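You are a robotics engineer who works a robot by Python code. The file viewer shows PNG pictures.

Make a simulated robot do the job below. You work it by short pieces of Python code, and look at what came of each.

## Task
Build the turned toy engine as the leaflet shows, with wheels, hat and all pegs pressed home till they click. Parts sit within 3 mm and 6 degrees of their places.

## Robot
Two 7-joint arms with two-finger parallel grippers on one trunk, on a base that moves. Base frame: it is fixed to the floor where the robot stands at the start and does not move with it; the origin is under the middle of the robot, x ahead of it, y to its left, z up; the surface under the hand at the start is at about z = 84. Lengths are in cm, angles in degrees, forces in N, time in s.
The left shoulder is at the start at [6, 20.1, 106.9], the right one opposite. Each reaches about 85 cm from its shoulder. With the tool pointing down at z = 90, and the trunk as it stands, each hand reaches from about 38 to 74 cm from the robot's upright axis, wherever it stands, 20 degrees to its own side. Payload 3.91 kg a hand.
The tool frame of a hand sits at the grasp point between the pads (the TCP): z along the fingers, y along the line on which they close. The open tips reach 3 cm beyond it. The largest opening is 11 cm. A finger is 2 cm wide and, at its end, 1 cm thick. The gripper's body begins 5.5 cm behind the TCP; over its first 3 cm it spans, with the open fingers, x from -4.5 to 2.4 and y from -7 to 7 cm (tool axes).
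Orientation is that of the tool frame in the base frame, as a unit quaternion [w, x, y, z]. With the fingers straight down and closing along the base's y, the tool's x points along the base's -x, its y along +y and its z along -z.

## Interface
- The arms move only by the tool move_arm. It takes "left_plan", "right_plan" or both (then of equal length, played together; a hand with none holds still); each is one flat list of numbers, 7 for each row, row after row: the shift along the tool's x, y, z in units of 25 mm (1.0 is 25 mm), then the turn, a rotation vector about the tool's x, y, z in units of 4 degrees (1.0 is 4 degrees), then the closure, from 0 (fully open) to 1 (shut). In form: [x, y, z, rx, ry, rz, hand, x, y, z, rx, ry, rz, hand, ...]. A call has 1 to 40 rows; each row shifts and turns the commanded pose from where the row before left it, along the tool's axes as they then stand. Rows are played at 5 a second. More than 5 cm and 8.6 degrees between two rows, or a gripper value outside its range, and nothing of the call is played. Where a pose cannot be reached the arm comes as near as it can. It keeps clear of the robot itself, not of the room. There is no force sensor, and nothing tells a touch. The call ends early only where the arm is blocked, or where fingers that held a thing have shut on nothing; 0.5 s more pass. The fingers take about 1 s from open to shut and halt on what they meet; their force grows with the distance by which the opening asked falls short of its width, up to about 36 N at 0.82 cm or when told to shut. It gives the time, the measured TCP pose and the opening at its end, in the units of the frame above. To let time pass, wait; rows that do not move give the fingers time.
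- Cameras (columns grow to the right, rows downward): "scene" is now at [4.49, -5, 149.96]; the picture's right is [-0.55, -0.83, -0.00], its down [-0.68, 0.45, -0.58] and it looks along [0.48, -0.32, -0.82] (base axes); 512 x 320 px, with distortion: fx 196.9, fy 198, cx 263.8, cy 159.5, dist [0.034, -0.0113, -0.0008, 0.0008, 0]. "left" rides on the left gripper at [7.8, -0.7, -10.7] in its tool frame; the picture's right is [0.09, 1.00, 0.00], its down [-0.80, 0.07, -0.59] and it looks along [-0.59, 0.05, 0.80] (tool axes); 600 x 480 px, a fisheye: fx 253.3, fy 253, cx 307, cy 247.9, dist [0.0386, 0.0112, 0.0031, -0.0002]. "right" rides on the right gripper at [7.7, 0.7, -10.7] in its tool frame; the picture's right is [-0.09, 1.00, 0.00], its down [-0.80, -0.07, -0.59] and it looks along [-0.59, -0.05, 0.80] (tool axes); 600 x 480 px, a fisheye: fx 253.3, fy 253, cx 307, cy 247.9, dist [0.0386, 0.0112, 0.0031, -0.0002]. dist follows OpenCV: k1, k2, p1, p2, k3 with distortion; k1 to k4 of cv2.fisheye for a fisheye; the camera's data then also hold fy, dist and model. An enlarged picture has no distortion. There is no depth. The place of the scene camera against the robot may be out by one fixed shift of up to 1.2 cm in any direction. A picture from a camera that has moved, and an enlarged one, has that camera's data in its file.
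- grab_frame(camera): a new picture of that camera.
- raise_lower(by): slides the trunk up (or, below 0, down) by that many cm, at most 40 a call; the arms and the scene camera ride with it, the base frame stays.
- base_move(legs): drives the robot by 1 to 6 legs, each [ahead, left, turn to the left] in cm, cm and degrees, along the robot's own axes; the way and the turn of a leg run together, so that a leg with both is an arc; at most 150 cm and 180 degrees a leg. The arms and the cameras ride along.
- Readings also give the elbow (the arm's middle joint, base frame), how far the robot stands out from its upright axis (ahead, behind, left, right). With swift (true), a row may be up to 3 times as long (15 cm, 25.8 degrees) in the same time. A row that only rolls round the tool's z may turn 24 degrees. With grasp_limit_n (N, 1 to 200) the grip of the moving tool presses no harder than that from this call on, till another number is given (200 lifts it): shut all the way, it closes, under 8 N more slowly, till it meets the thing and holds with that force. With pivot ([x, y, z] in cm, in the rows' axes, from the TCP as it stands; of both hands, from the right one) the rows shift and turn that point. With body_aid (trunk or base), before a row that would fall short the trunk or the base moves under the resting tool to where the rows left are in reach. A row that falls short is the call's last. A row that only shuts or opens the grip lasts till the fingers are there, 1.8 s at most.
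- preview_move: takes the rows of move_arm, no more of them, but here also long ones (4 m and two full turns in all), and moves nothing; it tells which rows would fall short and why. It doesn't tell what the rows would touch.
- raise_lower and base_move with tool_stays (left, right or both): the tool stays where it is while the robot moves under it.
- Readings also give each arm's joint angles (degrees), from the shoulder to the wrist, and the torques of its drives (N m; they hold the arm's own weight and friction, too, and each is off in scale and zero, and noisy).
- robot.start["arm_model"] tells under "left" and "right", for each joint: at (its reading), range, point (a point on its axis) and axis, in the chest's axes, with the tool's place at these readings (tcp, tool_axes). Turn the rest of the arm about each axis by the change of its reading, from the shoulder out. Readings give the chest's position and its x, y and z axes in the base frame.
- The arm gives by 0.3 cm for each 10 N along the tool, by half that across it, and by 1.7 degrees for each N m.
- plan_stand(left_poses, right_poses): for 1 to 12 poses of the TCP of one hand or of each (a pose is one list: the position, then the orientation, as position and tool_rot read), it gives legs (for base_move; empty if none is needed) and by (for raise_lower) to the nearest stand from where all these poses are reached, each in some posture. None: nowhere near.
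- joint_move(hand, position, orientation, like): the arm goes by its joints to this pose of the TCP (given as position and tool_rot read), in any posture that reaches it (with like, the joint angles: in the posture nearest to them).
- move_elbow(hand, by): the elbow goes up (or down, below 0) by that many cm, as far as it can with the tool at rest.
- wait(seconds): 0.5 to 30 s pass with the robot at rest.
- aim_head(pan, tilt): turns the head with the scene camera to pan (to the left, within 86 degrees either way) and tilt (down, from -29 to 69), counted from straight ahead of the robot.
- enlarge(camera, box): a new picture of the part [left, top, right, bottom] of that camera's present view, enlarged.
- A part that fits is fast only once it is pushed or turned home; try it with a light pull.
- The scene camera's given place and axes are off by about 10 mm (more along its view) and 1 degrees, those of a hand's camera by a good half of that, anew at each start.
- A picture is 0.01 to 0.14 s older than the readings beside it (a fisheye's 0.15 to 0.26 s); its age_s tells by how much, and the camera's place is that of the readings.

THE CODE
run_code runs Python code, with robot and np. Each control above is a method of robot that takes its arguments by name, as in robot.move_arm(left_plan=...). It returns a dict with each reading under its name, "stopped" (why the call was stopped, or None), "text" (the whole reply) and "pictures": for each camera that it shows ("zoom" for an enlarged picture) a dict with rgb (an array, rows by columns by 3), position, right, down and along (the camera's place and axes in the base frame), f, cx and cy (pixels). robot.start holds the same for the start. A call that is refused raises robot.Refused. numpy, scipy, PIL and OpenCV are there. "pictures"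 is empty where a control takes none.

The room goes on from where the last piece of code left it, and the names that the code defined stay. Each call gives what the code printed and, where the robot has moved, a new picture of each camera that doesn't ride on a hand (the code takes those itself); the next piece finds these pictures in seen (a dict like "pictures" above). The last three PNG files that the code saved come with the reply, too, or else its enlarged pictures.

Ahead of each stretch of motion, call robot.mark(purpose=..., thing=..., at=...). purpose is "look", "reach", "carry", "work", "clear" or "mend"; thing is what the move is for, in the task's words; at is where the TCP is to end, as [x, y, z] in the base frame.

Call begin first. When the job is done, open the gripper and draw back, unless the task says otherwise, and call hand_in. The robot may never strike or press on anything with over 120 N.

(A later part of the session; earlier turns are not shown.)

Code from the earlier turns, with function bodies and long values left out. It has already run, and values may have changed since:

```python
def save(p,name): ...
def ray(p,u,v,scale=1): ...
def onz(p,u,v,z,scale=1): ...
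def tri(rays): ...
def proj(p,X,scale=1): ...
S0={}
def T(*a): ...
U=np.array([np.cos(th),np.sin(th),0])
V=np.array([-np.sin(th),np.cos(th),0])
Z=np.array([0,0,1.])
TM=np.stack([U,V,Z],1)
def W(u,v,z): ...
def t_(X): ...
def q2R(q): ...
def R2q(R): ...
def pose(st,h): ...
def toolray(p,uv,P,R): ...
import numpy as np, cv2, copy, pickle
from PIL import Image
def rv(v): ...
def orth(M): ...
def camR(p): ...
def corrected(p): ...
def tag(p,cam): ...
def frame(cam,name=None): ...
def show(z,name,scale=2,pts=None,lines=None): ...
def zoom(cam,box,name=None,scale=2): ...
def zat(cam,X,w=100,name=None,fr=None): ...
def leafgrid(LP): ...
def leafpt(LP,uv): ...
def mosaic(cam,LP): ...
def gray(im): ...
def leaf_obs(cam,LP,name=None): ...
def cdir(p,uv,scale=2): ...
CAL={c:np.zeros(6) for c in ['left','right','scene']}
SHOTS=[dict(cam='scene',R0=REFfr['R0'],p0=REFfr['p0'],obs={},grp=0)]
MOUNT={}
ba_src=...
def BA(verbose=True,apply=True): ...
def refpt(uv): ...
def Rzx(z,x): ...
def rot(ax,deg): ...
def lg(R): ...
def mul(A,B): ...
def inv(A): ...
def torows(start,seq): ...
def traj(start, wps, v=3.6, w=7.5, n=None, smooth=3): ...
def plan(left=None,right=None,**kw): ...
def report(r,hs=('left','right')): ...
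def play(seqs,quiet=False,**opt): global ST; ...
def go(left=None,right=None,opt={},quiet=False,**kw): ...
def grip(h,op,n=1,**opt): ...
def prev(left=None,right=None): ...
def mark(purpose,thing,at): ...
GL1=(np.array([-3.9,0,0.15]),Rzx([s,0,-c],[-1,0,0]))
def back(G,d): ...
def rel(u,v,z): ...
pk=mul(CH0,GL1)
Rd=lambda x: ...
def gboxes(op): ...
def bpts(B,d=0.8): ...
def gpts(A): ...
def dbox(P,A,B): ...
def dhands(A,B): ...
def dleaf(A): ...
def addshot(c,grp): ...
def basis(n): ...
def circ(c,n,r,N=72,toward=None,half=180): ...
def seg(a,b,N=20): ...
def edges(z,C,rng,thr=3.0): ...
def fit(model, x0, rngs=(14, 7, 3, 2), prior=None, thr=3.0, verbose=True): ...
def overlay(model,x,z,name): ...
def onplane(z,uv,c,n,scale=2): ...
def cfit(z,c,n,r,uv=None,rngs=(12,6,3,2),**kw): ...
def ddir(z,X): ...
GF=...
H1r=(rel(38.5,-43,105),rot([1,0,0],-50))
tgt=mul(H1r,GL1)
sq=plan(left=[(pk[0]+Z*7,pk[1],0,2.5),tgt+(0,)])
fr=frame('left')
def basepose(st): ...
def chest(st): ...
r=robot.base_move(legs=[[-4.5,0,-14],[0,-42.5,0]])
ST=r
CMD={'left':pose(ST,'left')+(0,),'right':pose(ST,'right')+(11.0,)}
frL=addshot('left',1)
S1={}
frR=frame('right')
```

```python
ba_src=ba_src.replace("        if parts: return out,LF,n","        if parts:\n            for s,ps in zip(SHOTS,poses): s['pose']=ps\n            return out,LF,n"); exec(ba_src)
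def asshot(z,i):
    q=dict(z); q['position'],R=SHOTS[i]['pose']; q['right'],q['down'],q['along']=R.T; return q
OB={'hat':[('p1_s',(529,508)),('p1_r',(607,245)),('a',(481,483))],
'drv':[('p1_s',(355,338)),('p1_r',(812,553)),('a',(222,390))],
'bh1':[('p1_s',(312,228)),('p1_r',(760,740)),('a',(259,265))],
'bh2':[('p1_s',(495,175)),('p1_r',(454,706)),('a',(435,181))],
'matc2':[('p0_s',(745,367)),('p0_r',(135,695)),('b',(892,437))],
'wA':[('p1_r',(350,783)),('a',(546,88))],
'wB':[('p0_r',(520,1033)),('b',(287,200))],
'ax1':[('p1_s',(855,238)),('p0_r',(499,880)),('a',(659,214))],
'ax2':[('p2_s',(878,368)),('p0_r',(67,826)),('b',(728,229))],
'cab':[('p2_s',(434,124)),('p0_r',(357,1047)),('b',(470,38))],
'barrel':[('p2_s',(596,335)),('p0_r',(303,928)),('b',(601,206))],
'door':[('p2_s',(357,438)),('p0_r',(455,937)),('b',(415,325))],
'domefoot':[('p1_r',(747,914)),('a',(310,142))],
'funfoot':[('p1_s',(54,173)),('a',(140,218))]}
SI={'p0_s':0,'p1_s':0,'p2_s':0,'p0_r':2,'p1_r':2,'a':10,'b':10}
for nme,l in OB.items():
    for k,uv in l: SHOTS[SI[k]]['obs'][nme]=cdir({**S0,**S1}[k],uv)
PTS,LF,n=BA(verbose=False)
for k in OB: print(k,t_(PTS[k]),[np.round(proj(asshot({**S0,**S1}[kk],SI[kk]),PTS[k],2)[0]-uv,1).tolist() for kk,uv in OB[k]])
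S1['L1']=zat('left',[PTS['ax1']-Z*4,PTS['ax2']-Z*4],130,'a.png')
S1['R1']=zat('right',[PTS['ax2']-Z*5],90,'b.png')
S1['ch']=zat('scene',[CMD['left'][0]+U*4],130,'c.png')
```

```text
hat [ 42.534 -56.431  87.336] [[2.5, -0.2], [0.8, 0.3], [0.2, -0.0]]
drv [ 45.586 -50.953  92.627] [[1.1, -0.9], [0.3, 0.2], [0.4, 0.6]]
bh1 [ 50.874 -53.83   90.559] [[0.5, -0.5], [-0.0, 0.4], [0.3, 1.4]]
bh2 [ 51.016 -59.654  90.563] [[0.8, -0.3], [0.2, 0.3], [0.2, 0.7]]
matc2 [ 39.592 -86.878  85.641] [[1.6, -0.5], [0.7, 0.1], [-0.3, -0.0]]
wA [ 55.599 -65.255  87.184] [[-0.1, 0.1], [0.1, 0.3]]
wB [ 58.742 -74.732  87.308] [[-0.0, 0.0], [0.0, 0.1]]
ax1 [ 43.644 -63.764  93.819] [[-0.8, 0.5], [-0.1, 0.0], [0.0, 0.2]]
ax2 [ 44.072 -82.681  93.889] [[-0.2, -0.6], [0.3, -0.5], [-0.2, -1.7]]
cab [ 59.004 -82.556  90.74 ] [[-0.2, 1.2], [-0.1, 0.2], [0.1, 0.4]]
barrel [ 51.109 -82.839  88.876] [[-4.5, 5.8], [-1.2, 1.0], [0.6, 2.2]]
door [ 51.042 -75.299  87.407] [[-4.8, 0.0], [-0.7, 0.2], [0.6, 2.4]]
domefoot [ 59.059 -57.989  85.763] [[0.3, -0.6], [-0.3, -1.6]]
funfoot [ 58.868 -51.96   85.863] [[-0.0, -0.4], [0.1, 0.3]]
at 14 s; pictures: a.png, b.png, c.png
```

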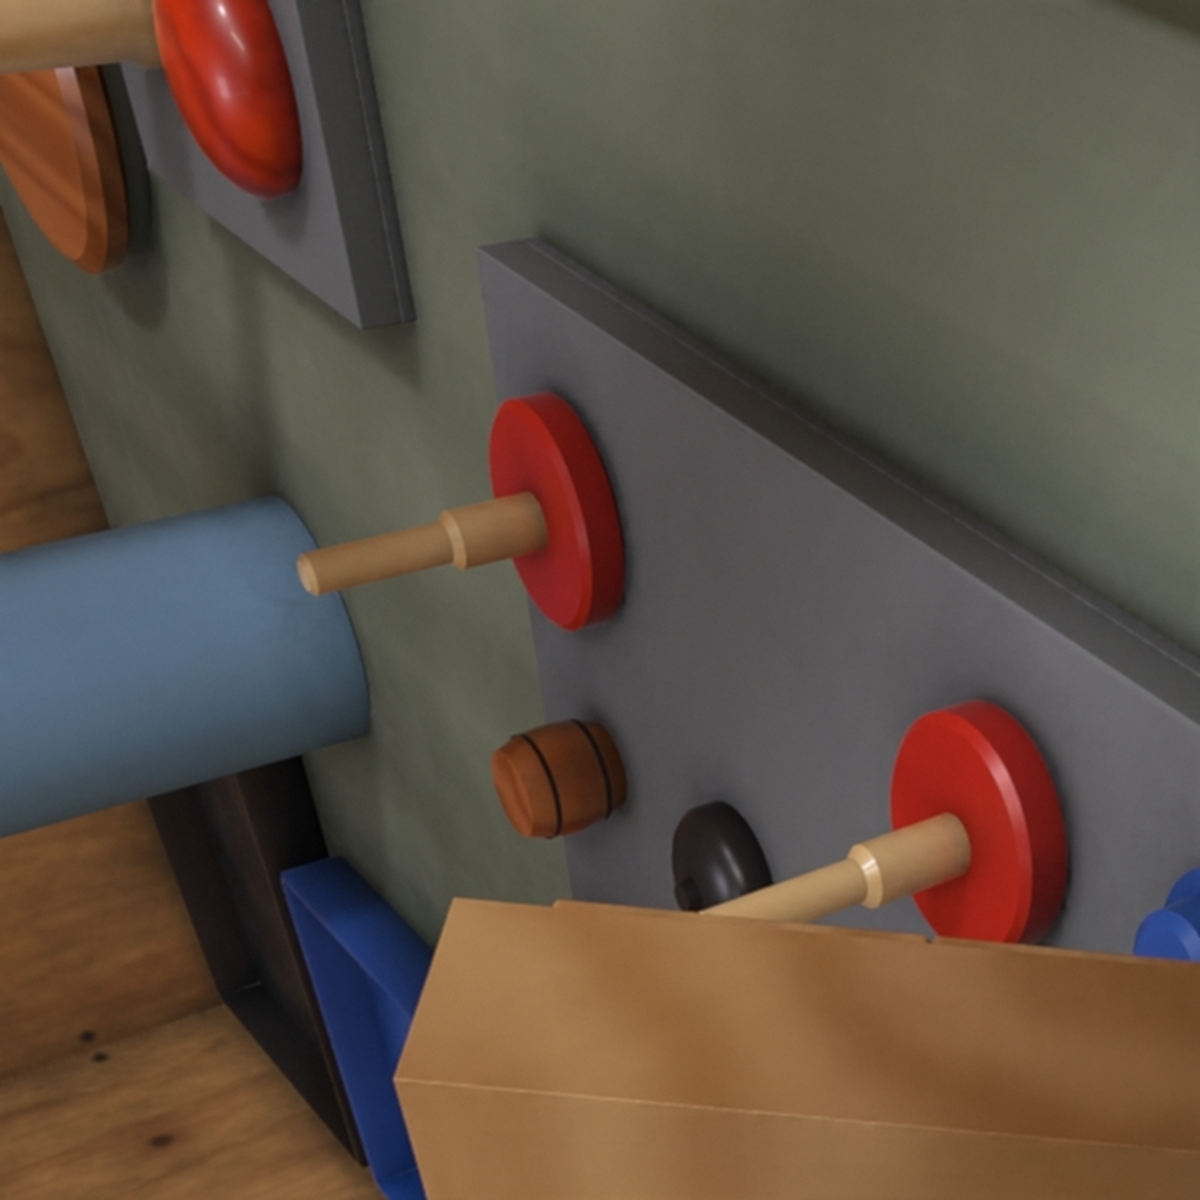

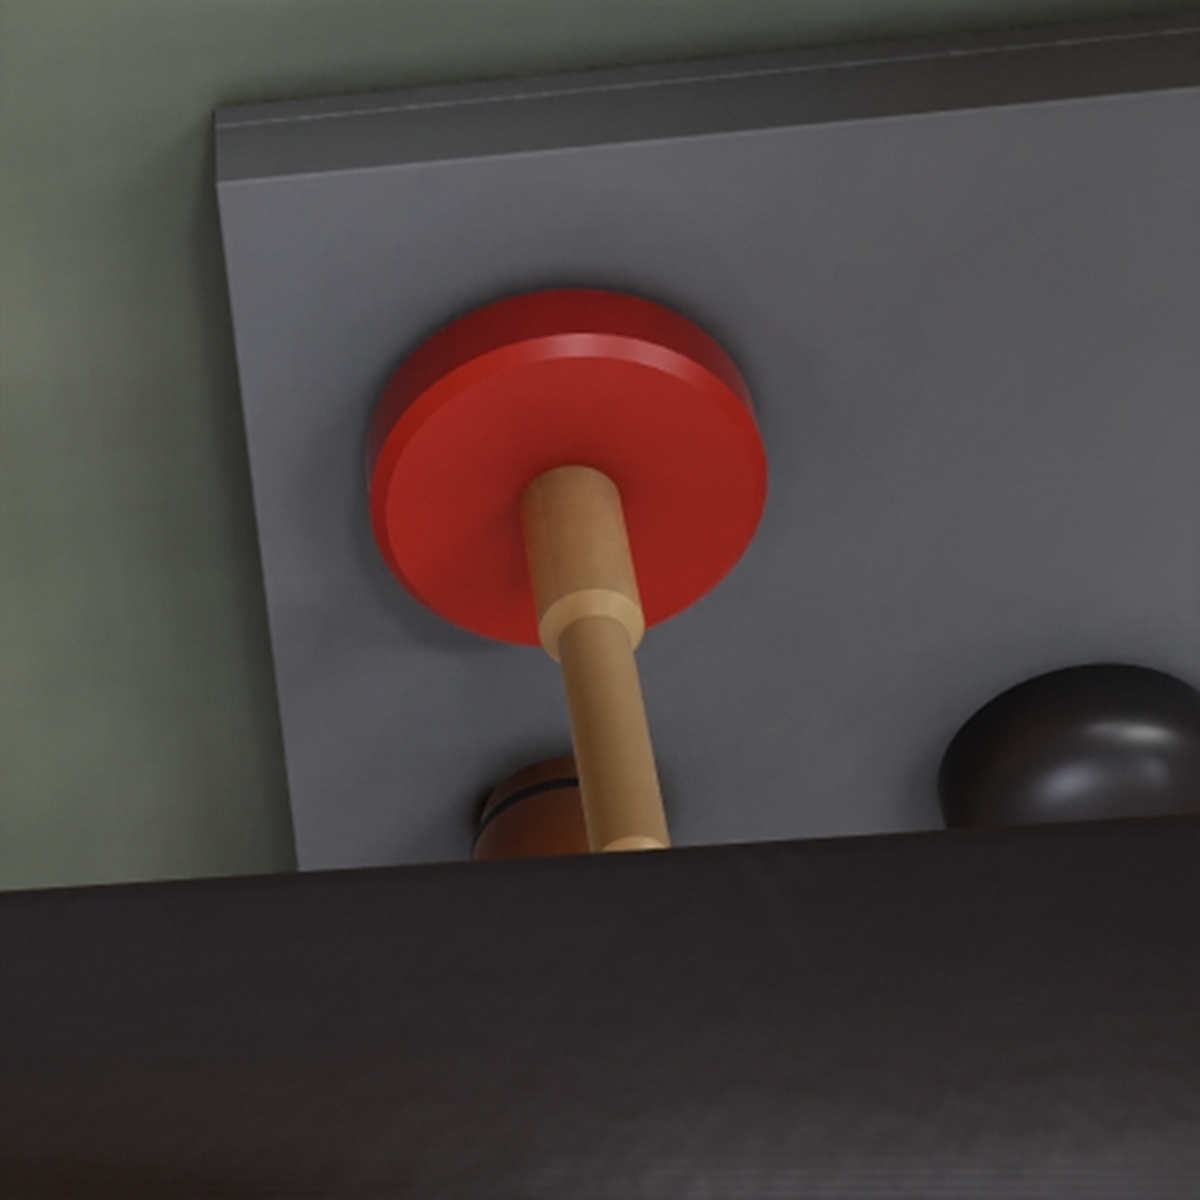

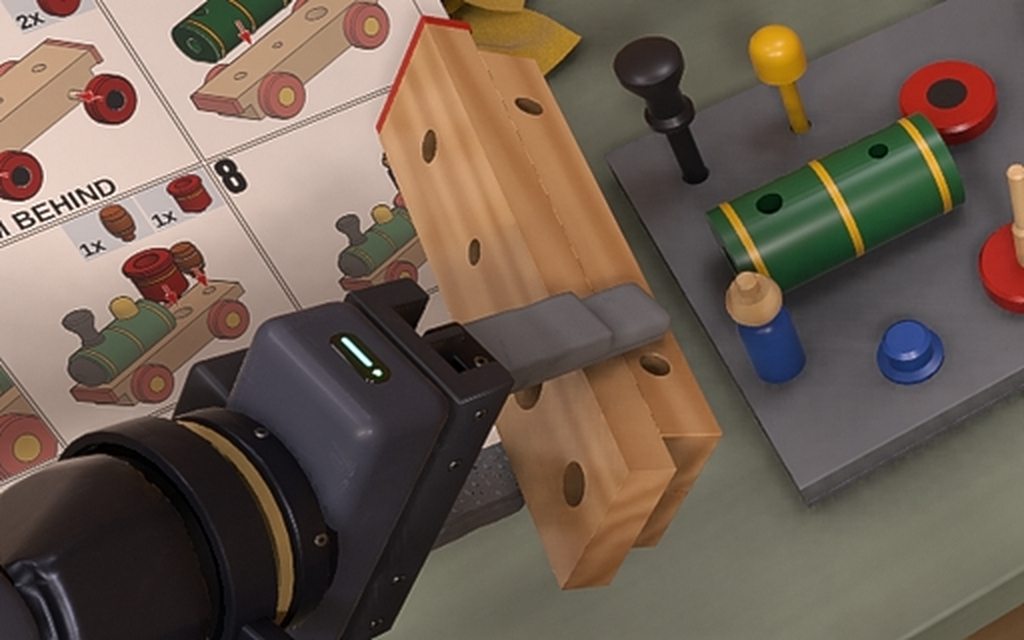

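```python
vis2=r'''
def sil(z,b,ax,r,h0,h1,N=16,sides=(1,-1)):
    d=z['position']-b; d=d-ax*(d@ax); D=np.linalg.norm(d); d=d/D; e=np.cross(ax,d); ca=r/D; sa=np.sqrt(max(1-ca*ca,0))
    return [(z,seg(b+ax*h0+r*(ca*d+s*sa*e),b+ax*h1+r*(ca*d+s*sa*e),N)) for s in sides]
def arc(z,b,ax,r,h,near=True,half=75,N=30,turn=0):
    d=rot(ax,turn)@(z['position']-b)
    return [(z,circ(b+ax*h,ax,r,N,toward=d if near else -d,half=half))]
def intool(z):
    t,R=MOUNT[z['cam']]; c=CAL[z['cam']]; q=dict(z); q['position']=t+R@c[:3]; q['right'],q['down'],q['along']=(R@rv(c[3:])).T; return q
def toolpose(z):
    t,R=MOUNT[z['cam']]; Rt=z['R0']@R.T; return z['p0']-Rt@t,Rt
def moved(z,A):
    q=dict(z); q['position']=A[0]+A[1]@z['position']; q['right'],q['down'],q['along']=(A[1]@camR(z)).T; return q
'''
exec(vis2)
SHOTS.append(dict(cam='right',R0=frR['R0'],p0=frR['p0'],obs={'matc2':cdir(S1['R1'],(218,183))},grp=1))
SHOTS[9]['obs']['matc2']=cdir(S1['L1'],(477,247)); SHOTS[9]['obs']['ax2']=cdir(S1['L1'],(305,575))
z=corrected(S1['R1']); zl=asshot(S1['L1'],9)
def axm(x):
    b=x[:3]; b2=b+np.array([x[10],x[11],0]); R,t,r1,l1,r2,L,ch=x[3:10]; m=[]
    for zz,bb in ((z,b2),(zl,b)):
        m+=arc(zz,bb,Z,R,ch)+arc(zz,bb,Z,R,t-ch,half=40)+arc(zz,bb,Z,R-ch,t,half=40)+arc(zz,bb,Z,R,t-ch,False,30,12,55)+arc(zz,bb,Z,R,t-ch,False,30,12,-55)+sil(zz,bb,Z,r1,t+.2,l1-.2)+arc(zz,bb,Z,r1,t)+arc(zz,bb,Z,r1,l1)+sil(zz,bb,Z,r2,l1+1.2,L-.5)
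    return m+arc(zl,b,Z,r2-.13,L,False,40,10)
x0=np.r_[PTS['ax2']-Z*8.15,2.65,1.35,0.62,3.9,0.45,8.15,0.2,0,0]
x=fit(axm,x0,(10,6,3,2)); print(t_(x[:3]),x[3:]); overlay(axm,x,z,'a.png'); overlay(axm,x,zl,'b.png')
AX=x[3:10].copy()
# chassis model from the first stand
f=PTS['c0_h1']-PTS['c0_h4']; f/=np.linalg.norm(f)
o=PTS['c0_h2']+f*(((PTS['c0_axF']+PTS['c0_axR'])/2-PTS['c0_h2'])@f); CH0=(o,Rzx(Z,f))
for k,v in PTS.items():
    if k.startswith('c0'): print(k,CH0[1].T@(v-o))
print('deck z',o[2])
```

```text
fit n 480 / 486 median px 0.12
[ 44.113 -82.827  85.678] [ 2.616  1.428  0.656  3.941  0.459  8.279  0.208 -0.04   0.174]
c0_axF [ 6.802  2.788 -2.557]
c0_axR [-6.817  2.764 -2.564]
c0_botFrontNear [ 9.898  2.812 -3.75 ]
c0_botRearNear [-10.007   2.769  -3.711]
c0_frontFar [11.721 -2.707  0.044]
c0_frontNear [11.712  2.771  0.022]
c0_h1 [ 7.33  -0.001 -0.01 ]
c0_h2 [ 1.516 -0.    -0.004]
c0_h3 [-4.609 -0.002  0.021]
c0_h4 [-9.415 -0.001  0.039]
c0_rearFar [-11.399  -2.789   0.042]
c0_rearNear [-11.394   2.793   0.004]
c0_rearNearLow [-11.399   2.803  -1.546]
deck z 87.69739689647143
at 14 s; pictures: a.png, b.png
```

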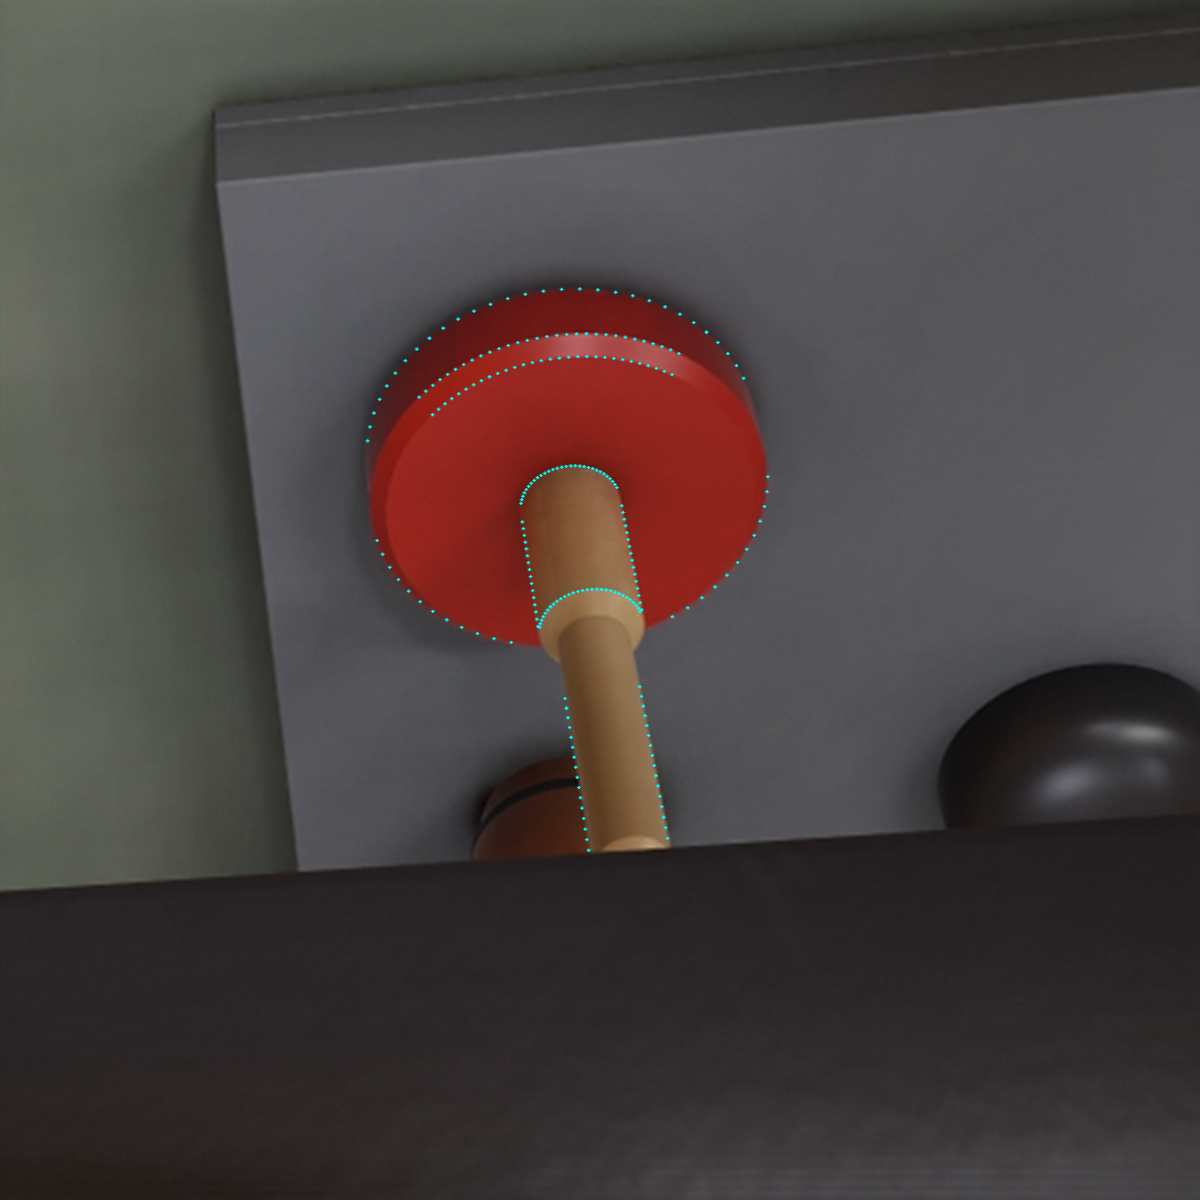

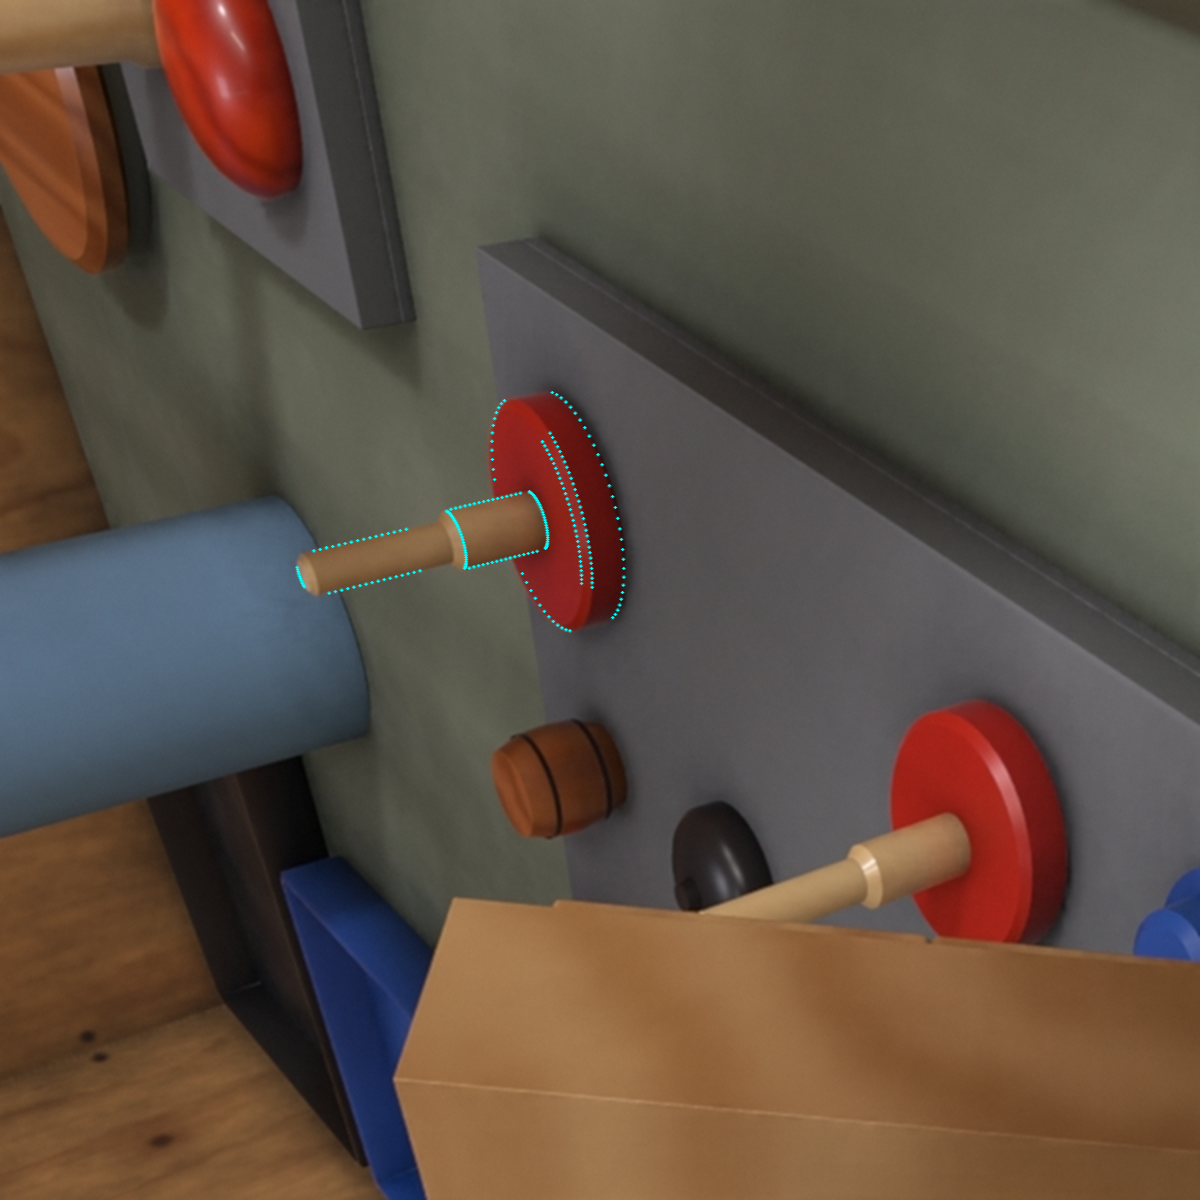

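```python
ZM=85.68
a1=PTS['ax1'].copy(); a1[2]=ZM; a2=PTS['ax2'].copy(); a2[2]=ZM
Ru=Rd(-U)
mark('reach','wheel with axle',a1+Z*7.8)
go(right=[(a1+Z*15-U*3-V*3,Ru,4),(a1+Z*12.5,Ru,3)])
def axmodel(zs,b,ax=Z,wheel=True,top=True):
    R,t,r1,l1,r2,L,ch=AX; m=[]
    for zz in zs:
        if wheel: m+=arc(zz,b,ax,R,ch)+arc(zz,b,ax,R,t-ch,False,30,12,55)+arc(zz,b,ax,R,t-ch,False,30,12,-55)
        m+=sil(zz,b,ax,r1,t+.2,l1-.2)+arc(zz,b,ax,r1,t)+arc(zz,b,ax,r1,l1)
        if top: m+=sil(zz,b,ax,r2,l1+1.6,L-.5)
    return m
fr=frame('right','a.png')
z=zat('right',[a1+Z*4.5],100,None,fr); z2=zat('right',[a2+Z*4.5],100,None,fr)
for zz,a,nm in ((z,a1,'b.png'),(z2,a2,'c.png')):
    m=lambda x:axmodel([zz],x); x=fit(m,a,(20,10,5,2)); overlay(m,x,zz,nm); print(t_(x),'tool',mul(inv(toolpose(zz)),(x,np.eye(3)))[0])
    m=lambda x:axmodel([zz],np.r_[x,ZM]); x=fit(m,x[:2],(10,5,2)); print(t_(np.r_[x,ZM]))
print(t_(toolpose(z)[0]),t_(CMD['right'][0]))
```

```text
right at [ 43.5   -63.812  98.39 ] err(uvz) [-0.144 -0.048  0.21 ] rot [ 0.1    0.128 -0.25 ] open 3.03 j [4.7, 30.0, 12.9, 95.6, -30.3, 61.3, 23.0]
fit n 178 / 178 median px 0.26
[ 43.585 -63.988  85.751] tool [-0.061 -0.015 12.629]
fit n 178 / 178 median px 0.19
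[ 43.604 -63.989  85.68 ]
fit n 177 / 178 median px 0.21
[ 44.001 -83.091  85.686] tool [ -0.591 -19.115  12.651]
fit n 177 / 178 median px 0.22
[ 44.003 -83.096  85.68 ]
[ 43.532 -64.     98.38 ] [ 43.644 -63.764  98.18 ]
at 18 s; pictures: scene, a.png, b.png, c.png
```

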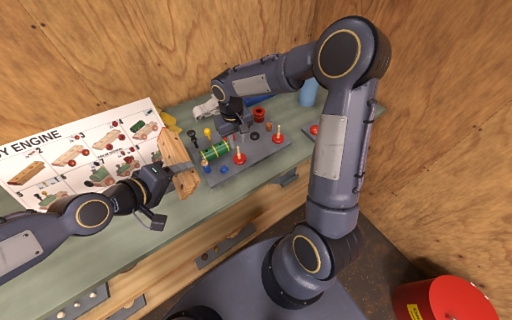

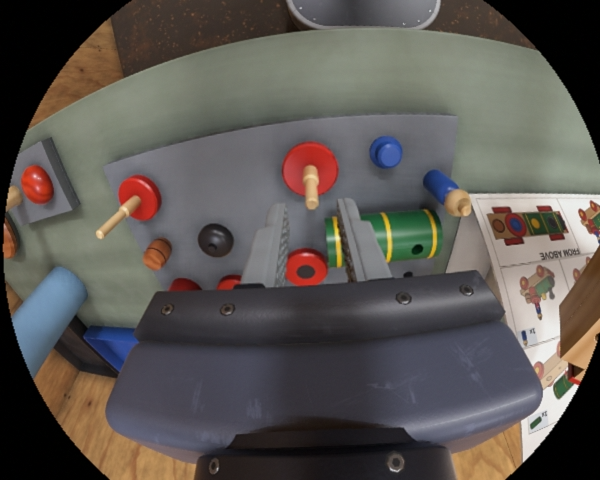

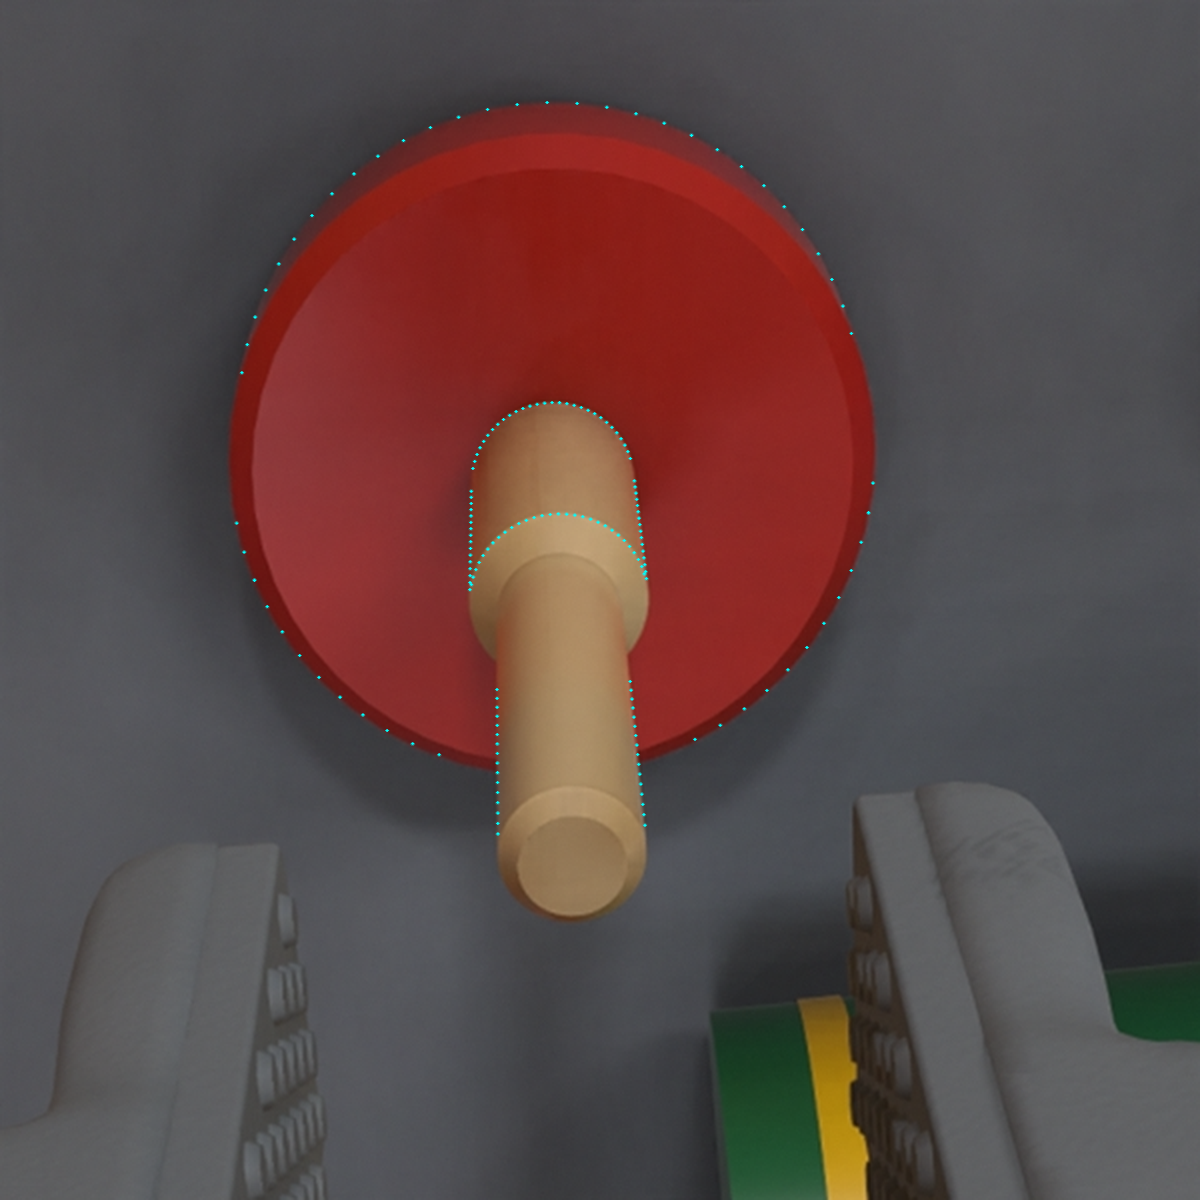

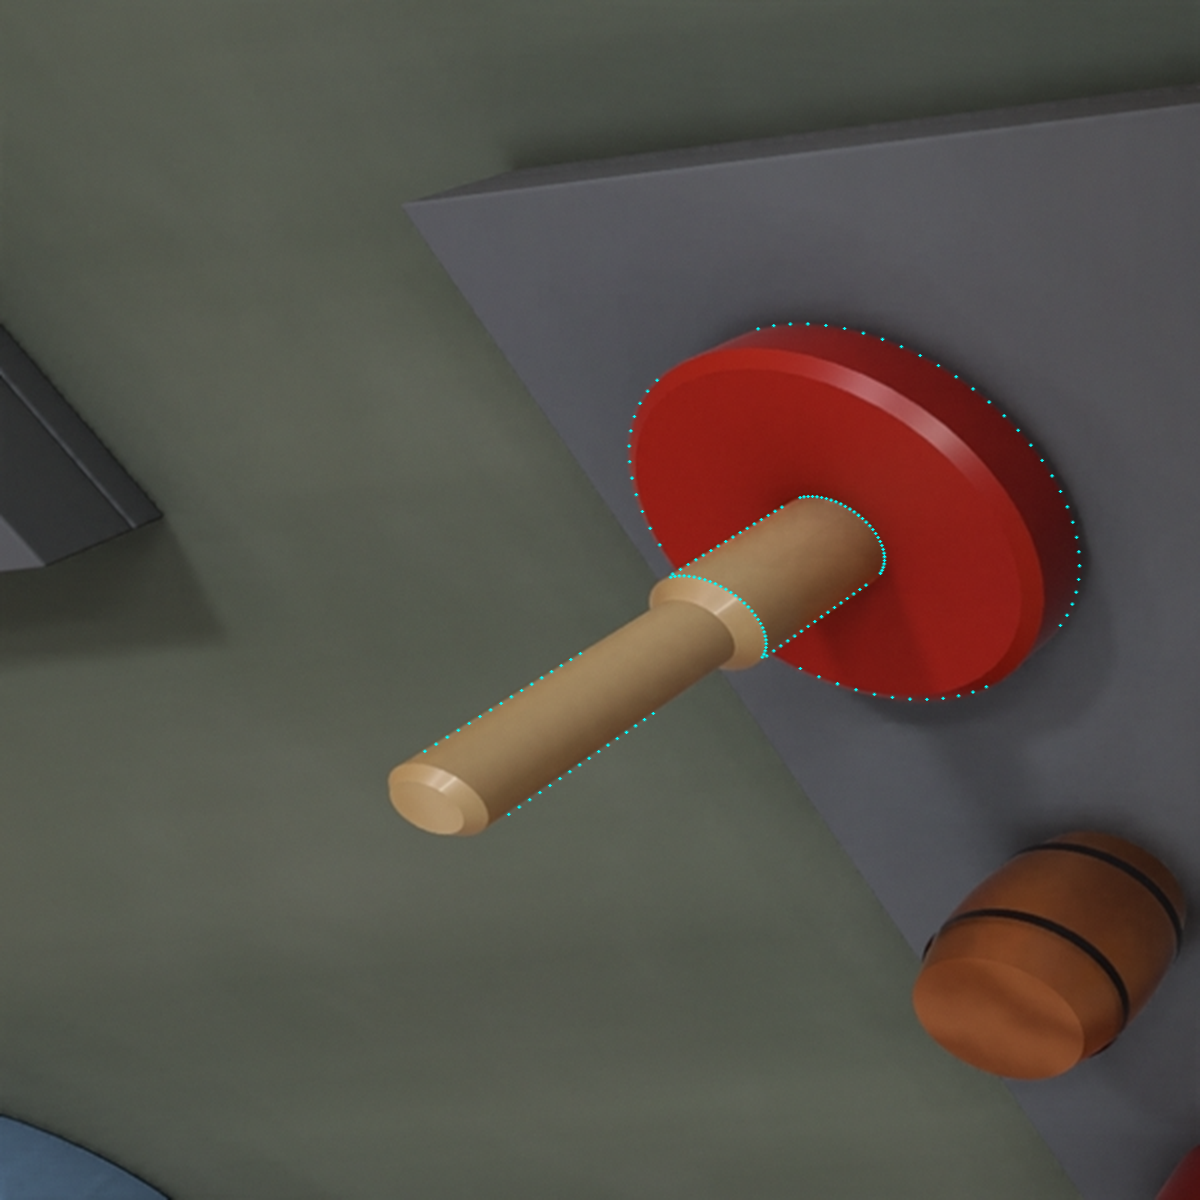

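```python
fr=addshot('right',1); i_=len(SHOTS)-1
GF+=[('right','tip',1,-1,3.03,cdir(z,(279,843))),('right','tip',1,1,3.03,cdir(z,(855,797)))]
RT=dict(ax1=0.335,ax2=0.335,hat=0.85,drv=0.33,wA=1.03,wB=1.03,cab=1.15)
def addfeat(i,names,zs=None,sheet=None,rngs=(25,12,6,3,2)):
    cam=SHOTS[i]['cam']; tiles=[]
    for k in names:
        zz=zs[k] if zs else zat(cam,[PTS[k]],90 if cam!='scene' else 64)
        c,r_=cfit(zz,PTS[k],Z,RT[k],rngs=rngs); SHOTS[i]['obs'][k]=ddir(zz,c); print(i,k,t_(c-PTS[k]),round(r_,3))
        if sheet:
            show(zz,'/tmp/t.png',1,lines=[circ(c,Z,r_,24)]); u,v=proj(zz,c)[0]; tiles.append(np.array(Image.open('/tmp/t.png').crop((int(u-120),int(v-120),int(u+120),int(v+120))).resize((240,240))))
    if sheet: Image.fromarray(np.hstack(tiles)).save(sheet)
addfeat(i_,['ax1','ax2','hat','drv','wA'],sheet='a.png')
SHOTS[i_]['obs']['matc2']=cdir(z2,(402,204))
for i,D in ((10,dict(ax1='a',ax2='b',wA='a',wB='b',cab='b')),(0,dict(cab='p2_s')),(2,dict(wA='p1_r',wB='p0_r',cab='p0_r'))):
    addfeat(i,[k for k in D if not k.startswith('ax')],{k:asshot({**S0,**S1}[v],i) for k,v in D.items()},rngs=(3,2))
S1['door']=zat('right',[PTS['door']-Z*0.8],80,'b.png'); S1['boil']=zat('right',[PTS['bh1']-V*2-Z*2],140,'c.png')
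S1['hat']=zat('right',[PTS['hat']-Z*0.8],80); S1['drv']=zat('right',[PTS['drv']-Z*3],80); S1['ax1']=z; S1['ax2']=z2
```

```text
right shot 12 57
12 ax1 [ 0.016 -0.236  0.   ] 0.339
12 ax2 [-0.119 -0.338  0.   ] 0.456
12 hat [-0.111 -0.037  0.   ] 1.025
12 drv [ 0.007 -0.136  0.   ] 0.511
12 wA [ 0.014 -0.264  0.   ] 1.101
10 wA [0.004 0.028 0.   ] 1.077
10 wB [0.02  0.015 0.   ] 1.071
10 cab [0.016 0.028 0.   ] 1.341
0 cab [ 0.047 -0.009  0.   ] 1.326
2 wA [-0.006  0.008  0.   ] 1.081
2 wB [-0.031  0.046  0.   ] 1.006
2 cab [-0.034 -0.012  0.   ] 1.298
at 18 s; pictures: a.png, b.png, c.png
```

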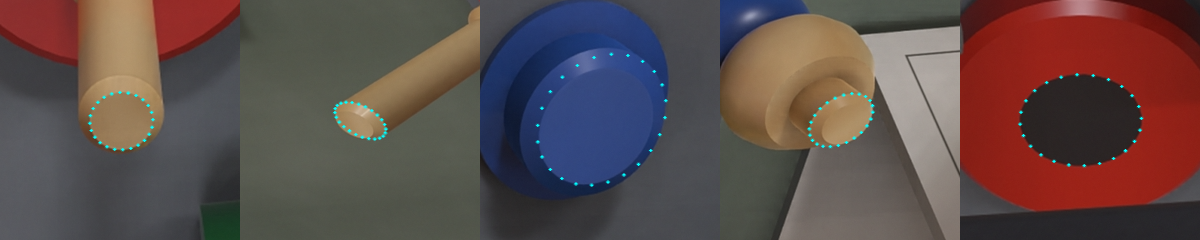

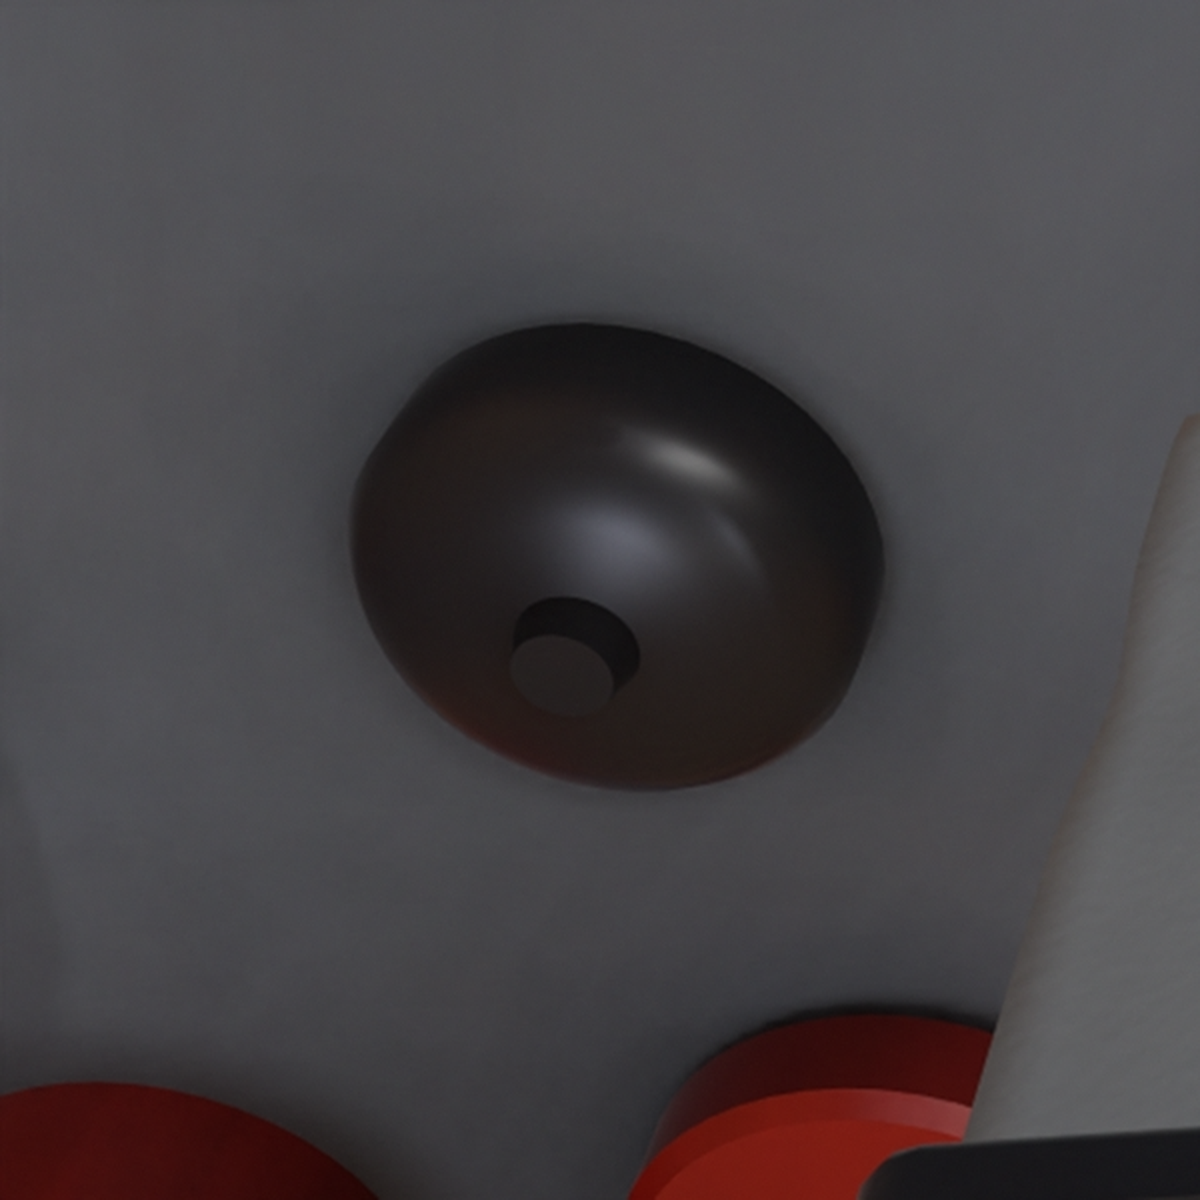

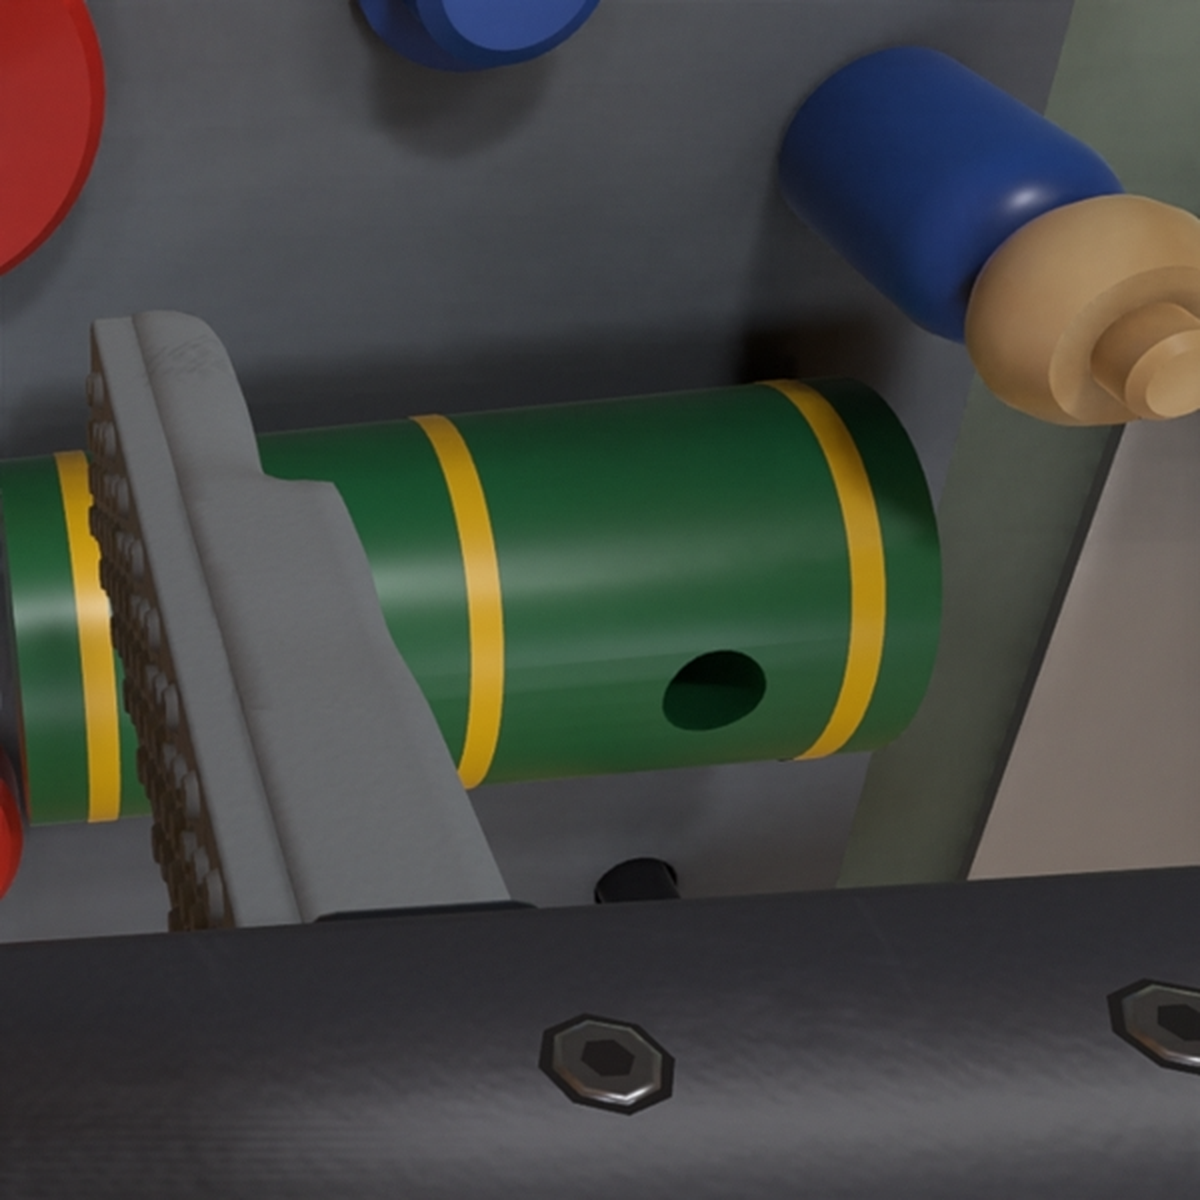

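```python
o_=SHOTS[12]['obs']; o_['ax2']=cdir(z2,(428,808)); o_['bh1']=cdir(S1['boil'],(714,689)); o_['door']=cdir(S1['door'],(562,675)); o_['barrel']=cdir(z2,(998,1018))
del o_['hat'],o_['drv']
c,r_=cfit(S1['hat'],PTS['hat']-V*0.14,Z,0.85,rngs=(6,3,2)); o_['hat']=ddir(S1['hat'],c); print(t_(c-PTS['hat']),r_); show(S1['hat'],'a.png',1,lines=[circ(c,Z,r_,24)])
for k in ['barrel','door']: del SHOTS[0]['obs'][k]
# wheel centres of the standing axles, in every view that shows them
for k,a,views in (('axw1',a1,[(12,S1['ax1']),(10,asshot(S1['a'],10)),(0,asshot(S0['p1_s'],0)),(9,asshot(S1['L1'],9)),(2,asshot(S0['p1_r'],2))]),('axw2',a2,[(12,S1['ax2']),(10,asshot(S1['b'],10)),(0,asshot(S0['p2_s'],0)),(9,asshot(S1['L1'],9)),(11,corrected(S1['R1'])),(2,asshot(S0['p0_r'],2))])):
    for i,zz in views:
        x=fit(lambda x:axmodel([zz],x),a,(20,10,5,2) if i==12 else (6,3,2),verbose=False); SHOTS[i]['obs'][k]=ddir(zz,x+Z*1.4); print(k,i,t_(x))
PTS,LF,n=BA()
for k in PTS: print(k,t_(PTS[k]))
print(np.linalg.norm(PTS['axw1']-PTS['axw2']),np.linalg.norm(PTS['c0_axF']-PTS['c0_axR']))
```

```text
[-0.019 -0.114  0.   ] 0.9146073590466757
axw1 12 [ 43.585 -63.988  85.751]
axw1 10 [ 44.106 -63.902  85.073]
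axw1 0 [ 43.921 -64.18   85.251]
axw1 9 [ 43.732 -63.86   85.627]
axw1 2 [ 43.706 -63.888  85.531]
axw2 12 [ 44.001 -83.091  85.686]
axw2 10 [ 44.528 -83.046  85.075]
axw2 0 [ 44.185 -82.895  85.563]
axw2 9 [ 44.091 -82.778  85.699]
axw2 11 [ 44.054 -82.664  85.652]
axw2 2 [ 44.131 -83.061  85.467]
left [0.546 0.127 0.123] [-0.329 -0.193 -0.037] sd [0.009 0.038 0.051] [0.095 0.044 0.035]
right [-0.441  0.19  -0.236] [0.172 0.358 0.133] sd [0.016 0.039 0.052] [0.098 0.06  0.037]
scene [-1.087  0.585 -0.183] [ 0.486 -0.045 -0.543] sd [0.081 0.104 0.1  ] [0.105 0.084 0.073]
grip [ 0.968  2.96   2.196  2.585  4.708 -6.295  0.063] rms 0.4 G [[0.1926, 0.1129, -0.0005], [-0.0, -0.0, 0.0]]
0 scene 23 rms 0.66 [ 0.01   0.016 -0.025] [-0.037 -0.017 -0.002]
1 left 105 rms 0.6 [0.101 0.049 0.062] [-0.108 -0.013  0.009]
2 right 93 rms 0.42 [-0.107 -0.02   0.071] [-0.07   0.067  0.048]
3 left 7 rms 0.17 [-0.041 -0.155  0.064] [ 0.052  0.006 -0.047]
4 scene 220 rms 0.05 [ 0.005  0.    -0.016] [-0.025 -0.009  0.006]
5 right 64 rms 0.26 [ 0.005 -0.041 -0.071] [-0.098  0.004  0.018]
6 left 185 rms 0.33 [-0.045  0.058 -0.074] [ 0.085 -0.049  0.063]
7 scene 220 rms 0.04 [ 0.01   0.008 -0.012] [-0.031 -0.009  0.003]
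8 right 65 rms 0.29 [0.063 0.042 0.048] [-0.046  0.015  0.039]
9 left 72 rms 0.4 [-0.052 -0.093 -0.028] [ 0.137 -0.029 -0.093]
10 scene 155 rms 0.28 [-0.028 -0.012  0.056] [ 0.1    0.011 -0.002]
11 right 2 rms 0.1 [ 0.008 -0.013  0.014] [-0.013 -0.022 -0.013]
12 right 67 rms 0.4 [ 0.077  0.148 -0.098] [ 0.052  0.013 -0.039]
ax1 [ 43.589 -63.834  93.892]
ax2 [ 43.955 -82.769  93.949]
axw1 [ 43.561 -63.82   87.168]
axw2 [ 43.92  -82.712  87.198]
barrel [ 51.087 -83.107  88.822]
bh1 [ 50.8   -53.952  90.575]
bh2 [ 50.952 -59.781  90.58 ]
c0_axF [48.117 26.872 85.098]
c0_axR [48.253 13.261 85.096]
c0_botFrontNear [48.065 29.963 83.906]
c0_botRearNear [48.273 10.07  83.95 ]
c0_frontFar [53.572 31.835 87.691]
c0_frontNear [48.096 31.78  87.675]
c0_h1 [50.904 27.426 87.639]
c0_h2 [50.951 21.616 87.647]
c0_h3 [51.002 15.492 87.677]
c0_h4 [51.04  10.688 87.696]
c0_rearFar [53.845  8.728 87.697]
c0_rearNear [48.263  8.686 87.664]
c0_rearNearLow [48.253  8.68  86.114]
cab [ 58.826 -82.61   90.823]
domefoot [ 58.987 -58.134  85.774]
door [ 51.031 -75.498  87.366]
drv [ 45.545 -51.076  92.639]
funfoot [ 58.801 -52.108  85.877]
hat [ 42.459 -56.473  87.481]
matc2 [ 39.468 -86.954  85.718]
wA [ 55.479 -65.349  87.225]
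wB [ 58.637 -74.844  87.312]
18.895050080489433 13.61213153547769
at 18 s; pictures: a.png
```

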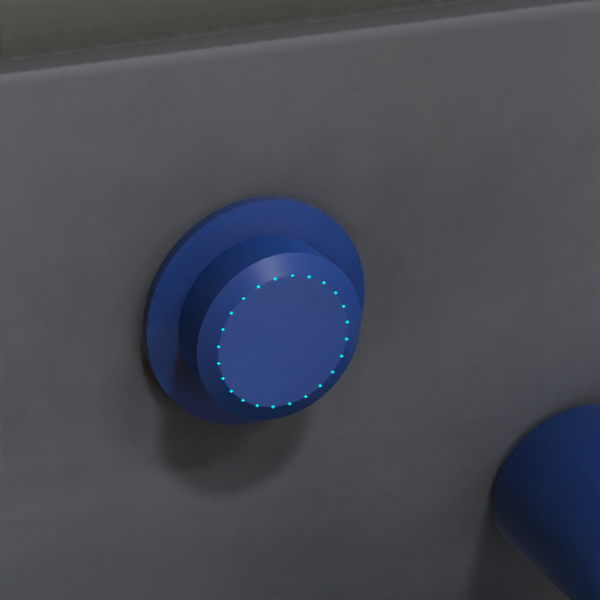

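```python
ZM=85.76
a1=PTS['axw1'].copy(); a1[2]=ZM; a2=PTS['axw2'].copy(); a2[2]=ZM
AX0=AX.copy()
def m(x):
    global AX
    AX=AX0*x[0]; return axmodel([asshot(S1['ax1'],12)],PTS['axw1']-Z*1.4*x[0])+axmodel([asshot(S1['ax2'],12)],PTS['axw2']-Z*1.4*x[0])
x=fit(m,[0.99],(4,2)); AX=AX0*x[0]; print(AX)
zt=intool(S1['ax1']); xt=fit(lambda x:axmodel([zt],x,-Z),[-0.06,-0.015,12.5],(10,5,2)); print('in tool',xt)
p,R,_=CMD['right']; g=p+R@(xt-[0,0,7.8])
go(right=[(g,R,2.5,2.5)],smooth=2)
grip('right',0,grasp_limit_n=15)
assert 0.5<ST['right_opening']<1.2
d=(a2-a1)/np.linalg.norm(a2-a1)*(18.895-13.612)
mark('carry','wheel with axle',g+d)
go(right=[(g+Z*0.9,R,0,1),(g+Z*0.9+d,R,0,2),(g+d+Z*0.25,R,0,1)],smooth=2)
fr=frame('right'); z=zat('right',[a1+d+Z*3],120,None,fr); z2=zat('right',[a2+Z*4.5],130,None,fr)
xs=[]
for zz,a,nm,top in ((z,a1+d+Z*.25,'a.png',False),(z2,a2,'b.png',True)):
    m=lambda x:axmodel([zz],x,top=top); x=fit(m,a,(25,12,5,2)); overlay(m,x,zz,nm); xs.append(x); print(t_(x),'tool',mul(inv(toolpose(zz)),(x,np.eye(3)))[0])
print('spacing',np.linalg.norm((xs[0]-xs[1])[:2]),t_(toolpose(z)[0]),t_(CMD['right'][0]))
```

```text
fit n 356 / 356 median px 0.31
[2.594 1.416 0.65  3.907 0.455 8.209 0.206]
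fit n 178 / 178 median px 0.29
in tool [ 0.005 -0.008 12.475]
right at [ 43.41  -63.783  93.69 ] err(uvz) [-0.228 -0.011  0.185] rot [ 0.086  0.242 -0.25 ] open 2.48 j [5.4, 34.5, 10.8, 98.2, -32.7, 54.2, 24.8]
right at [ 43.354 -63.931  93.7  ] err(uvz) [-0.284 -0.159  0.195] rot [ 0.242 -0.086 -0.25 ] open 0.8 j [5.4, 34.2, 10.8, 98.5, -32.8, 53.8, 24.8]
right at [ 43.419 -69.109  93.73 ] err(uvz) [-0.32  -0.055 -0.025] rot [ 0.341  0.042 -0.25 ] open 0.79 j [11.6, 32.2, 10.0, 97.3, -31.5, 54.1, 16.5]
fit n 115 / 146 median px 0.19
[ 43.51  -69.101  86.039] tool [-0.082 -0.022  7.771]
fit n 177 / 178 median px 0.16
[ 43.822 -82.786  85.675] tool [ -0.477 -13.707   8.045]
spacing 13.688412171507222 [ 43.419 -69.13   93.81 ] [ 43.738 -69.054  93.755]
at 22 s; pictures: scene, a.png, b.png
```

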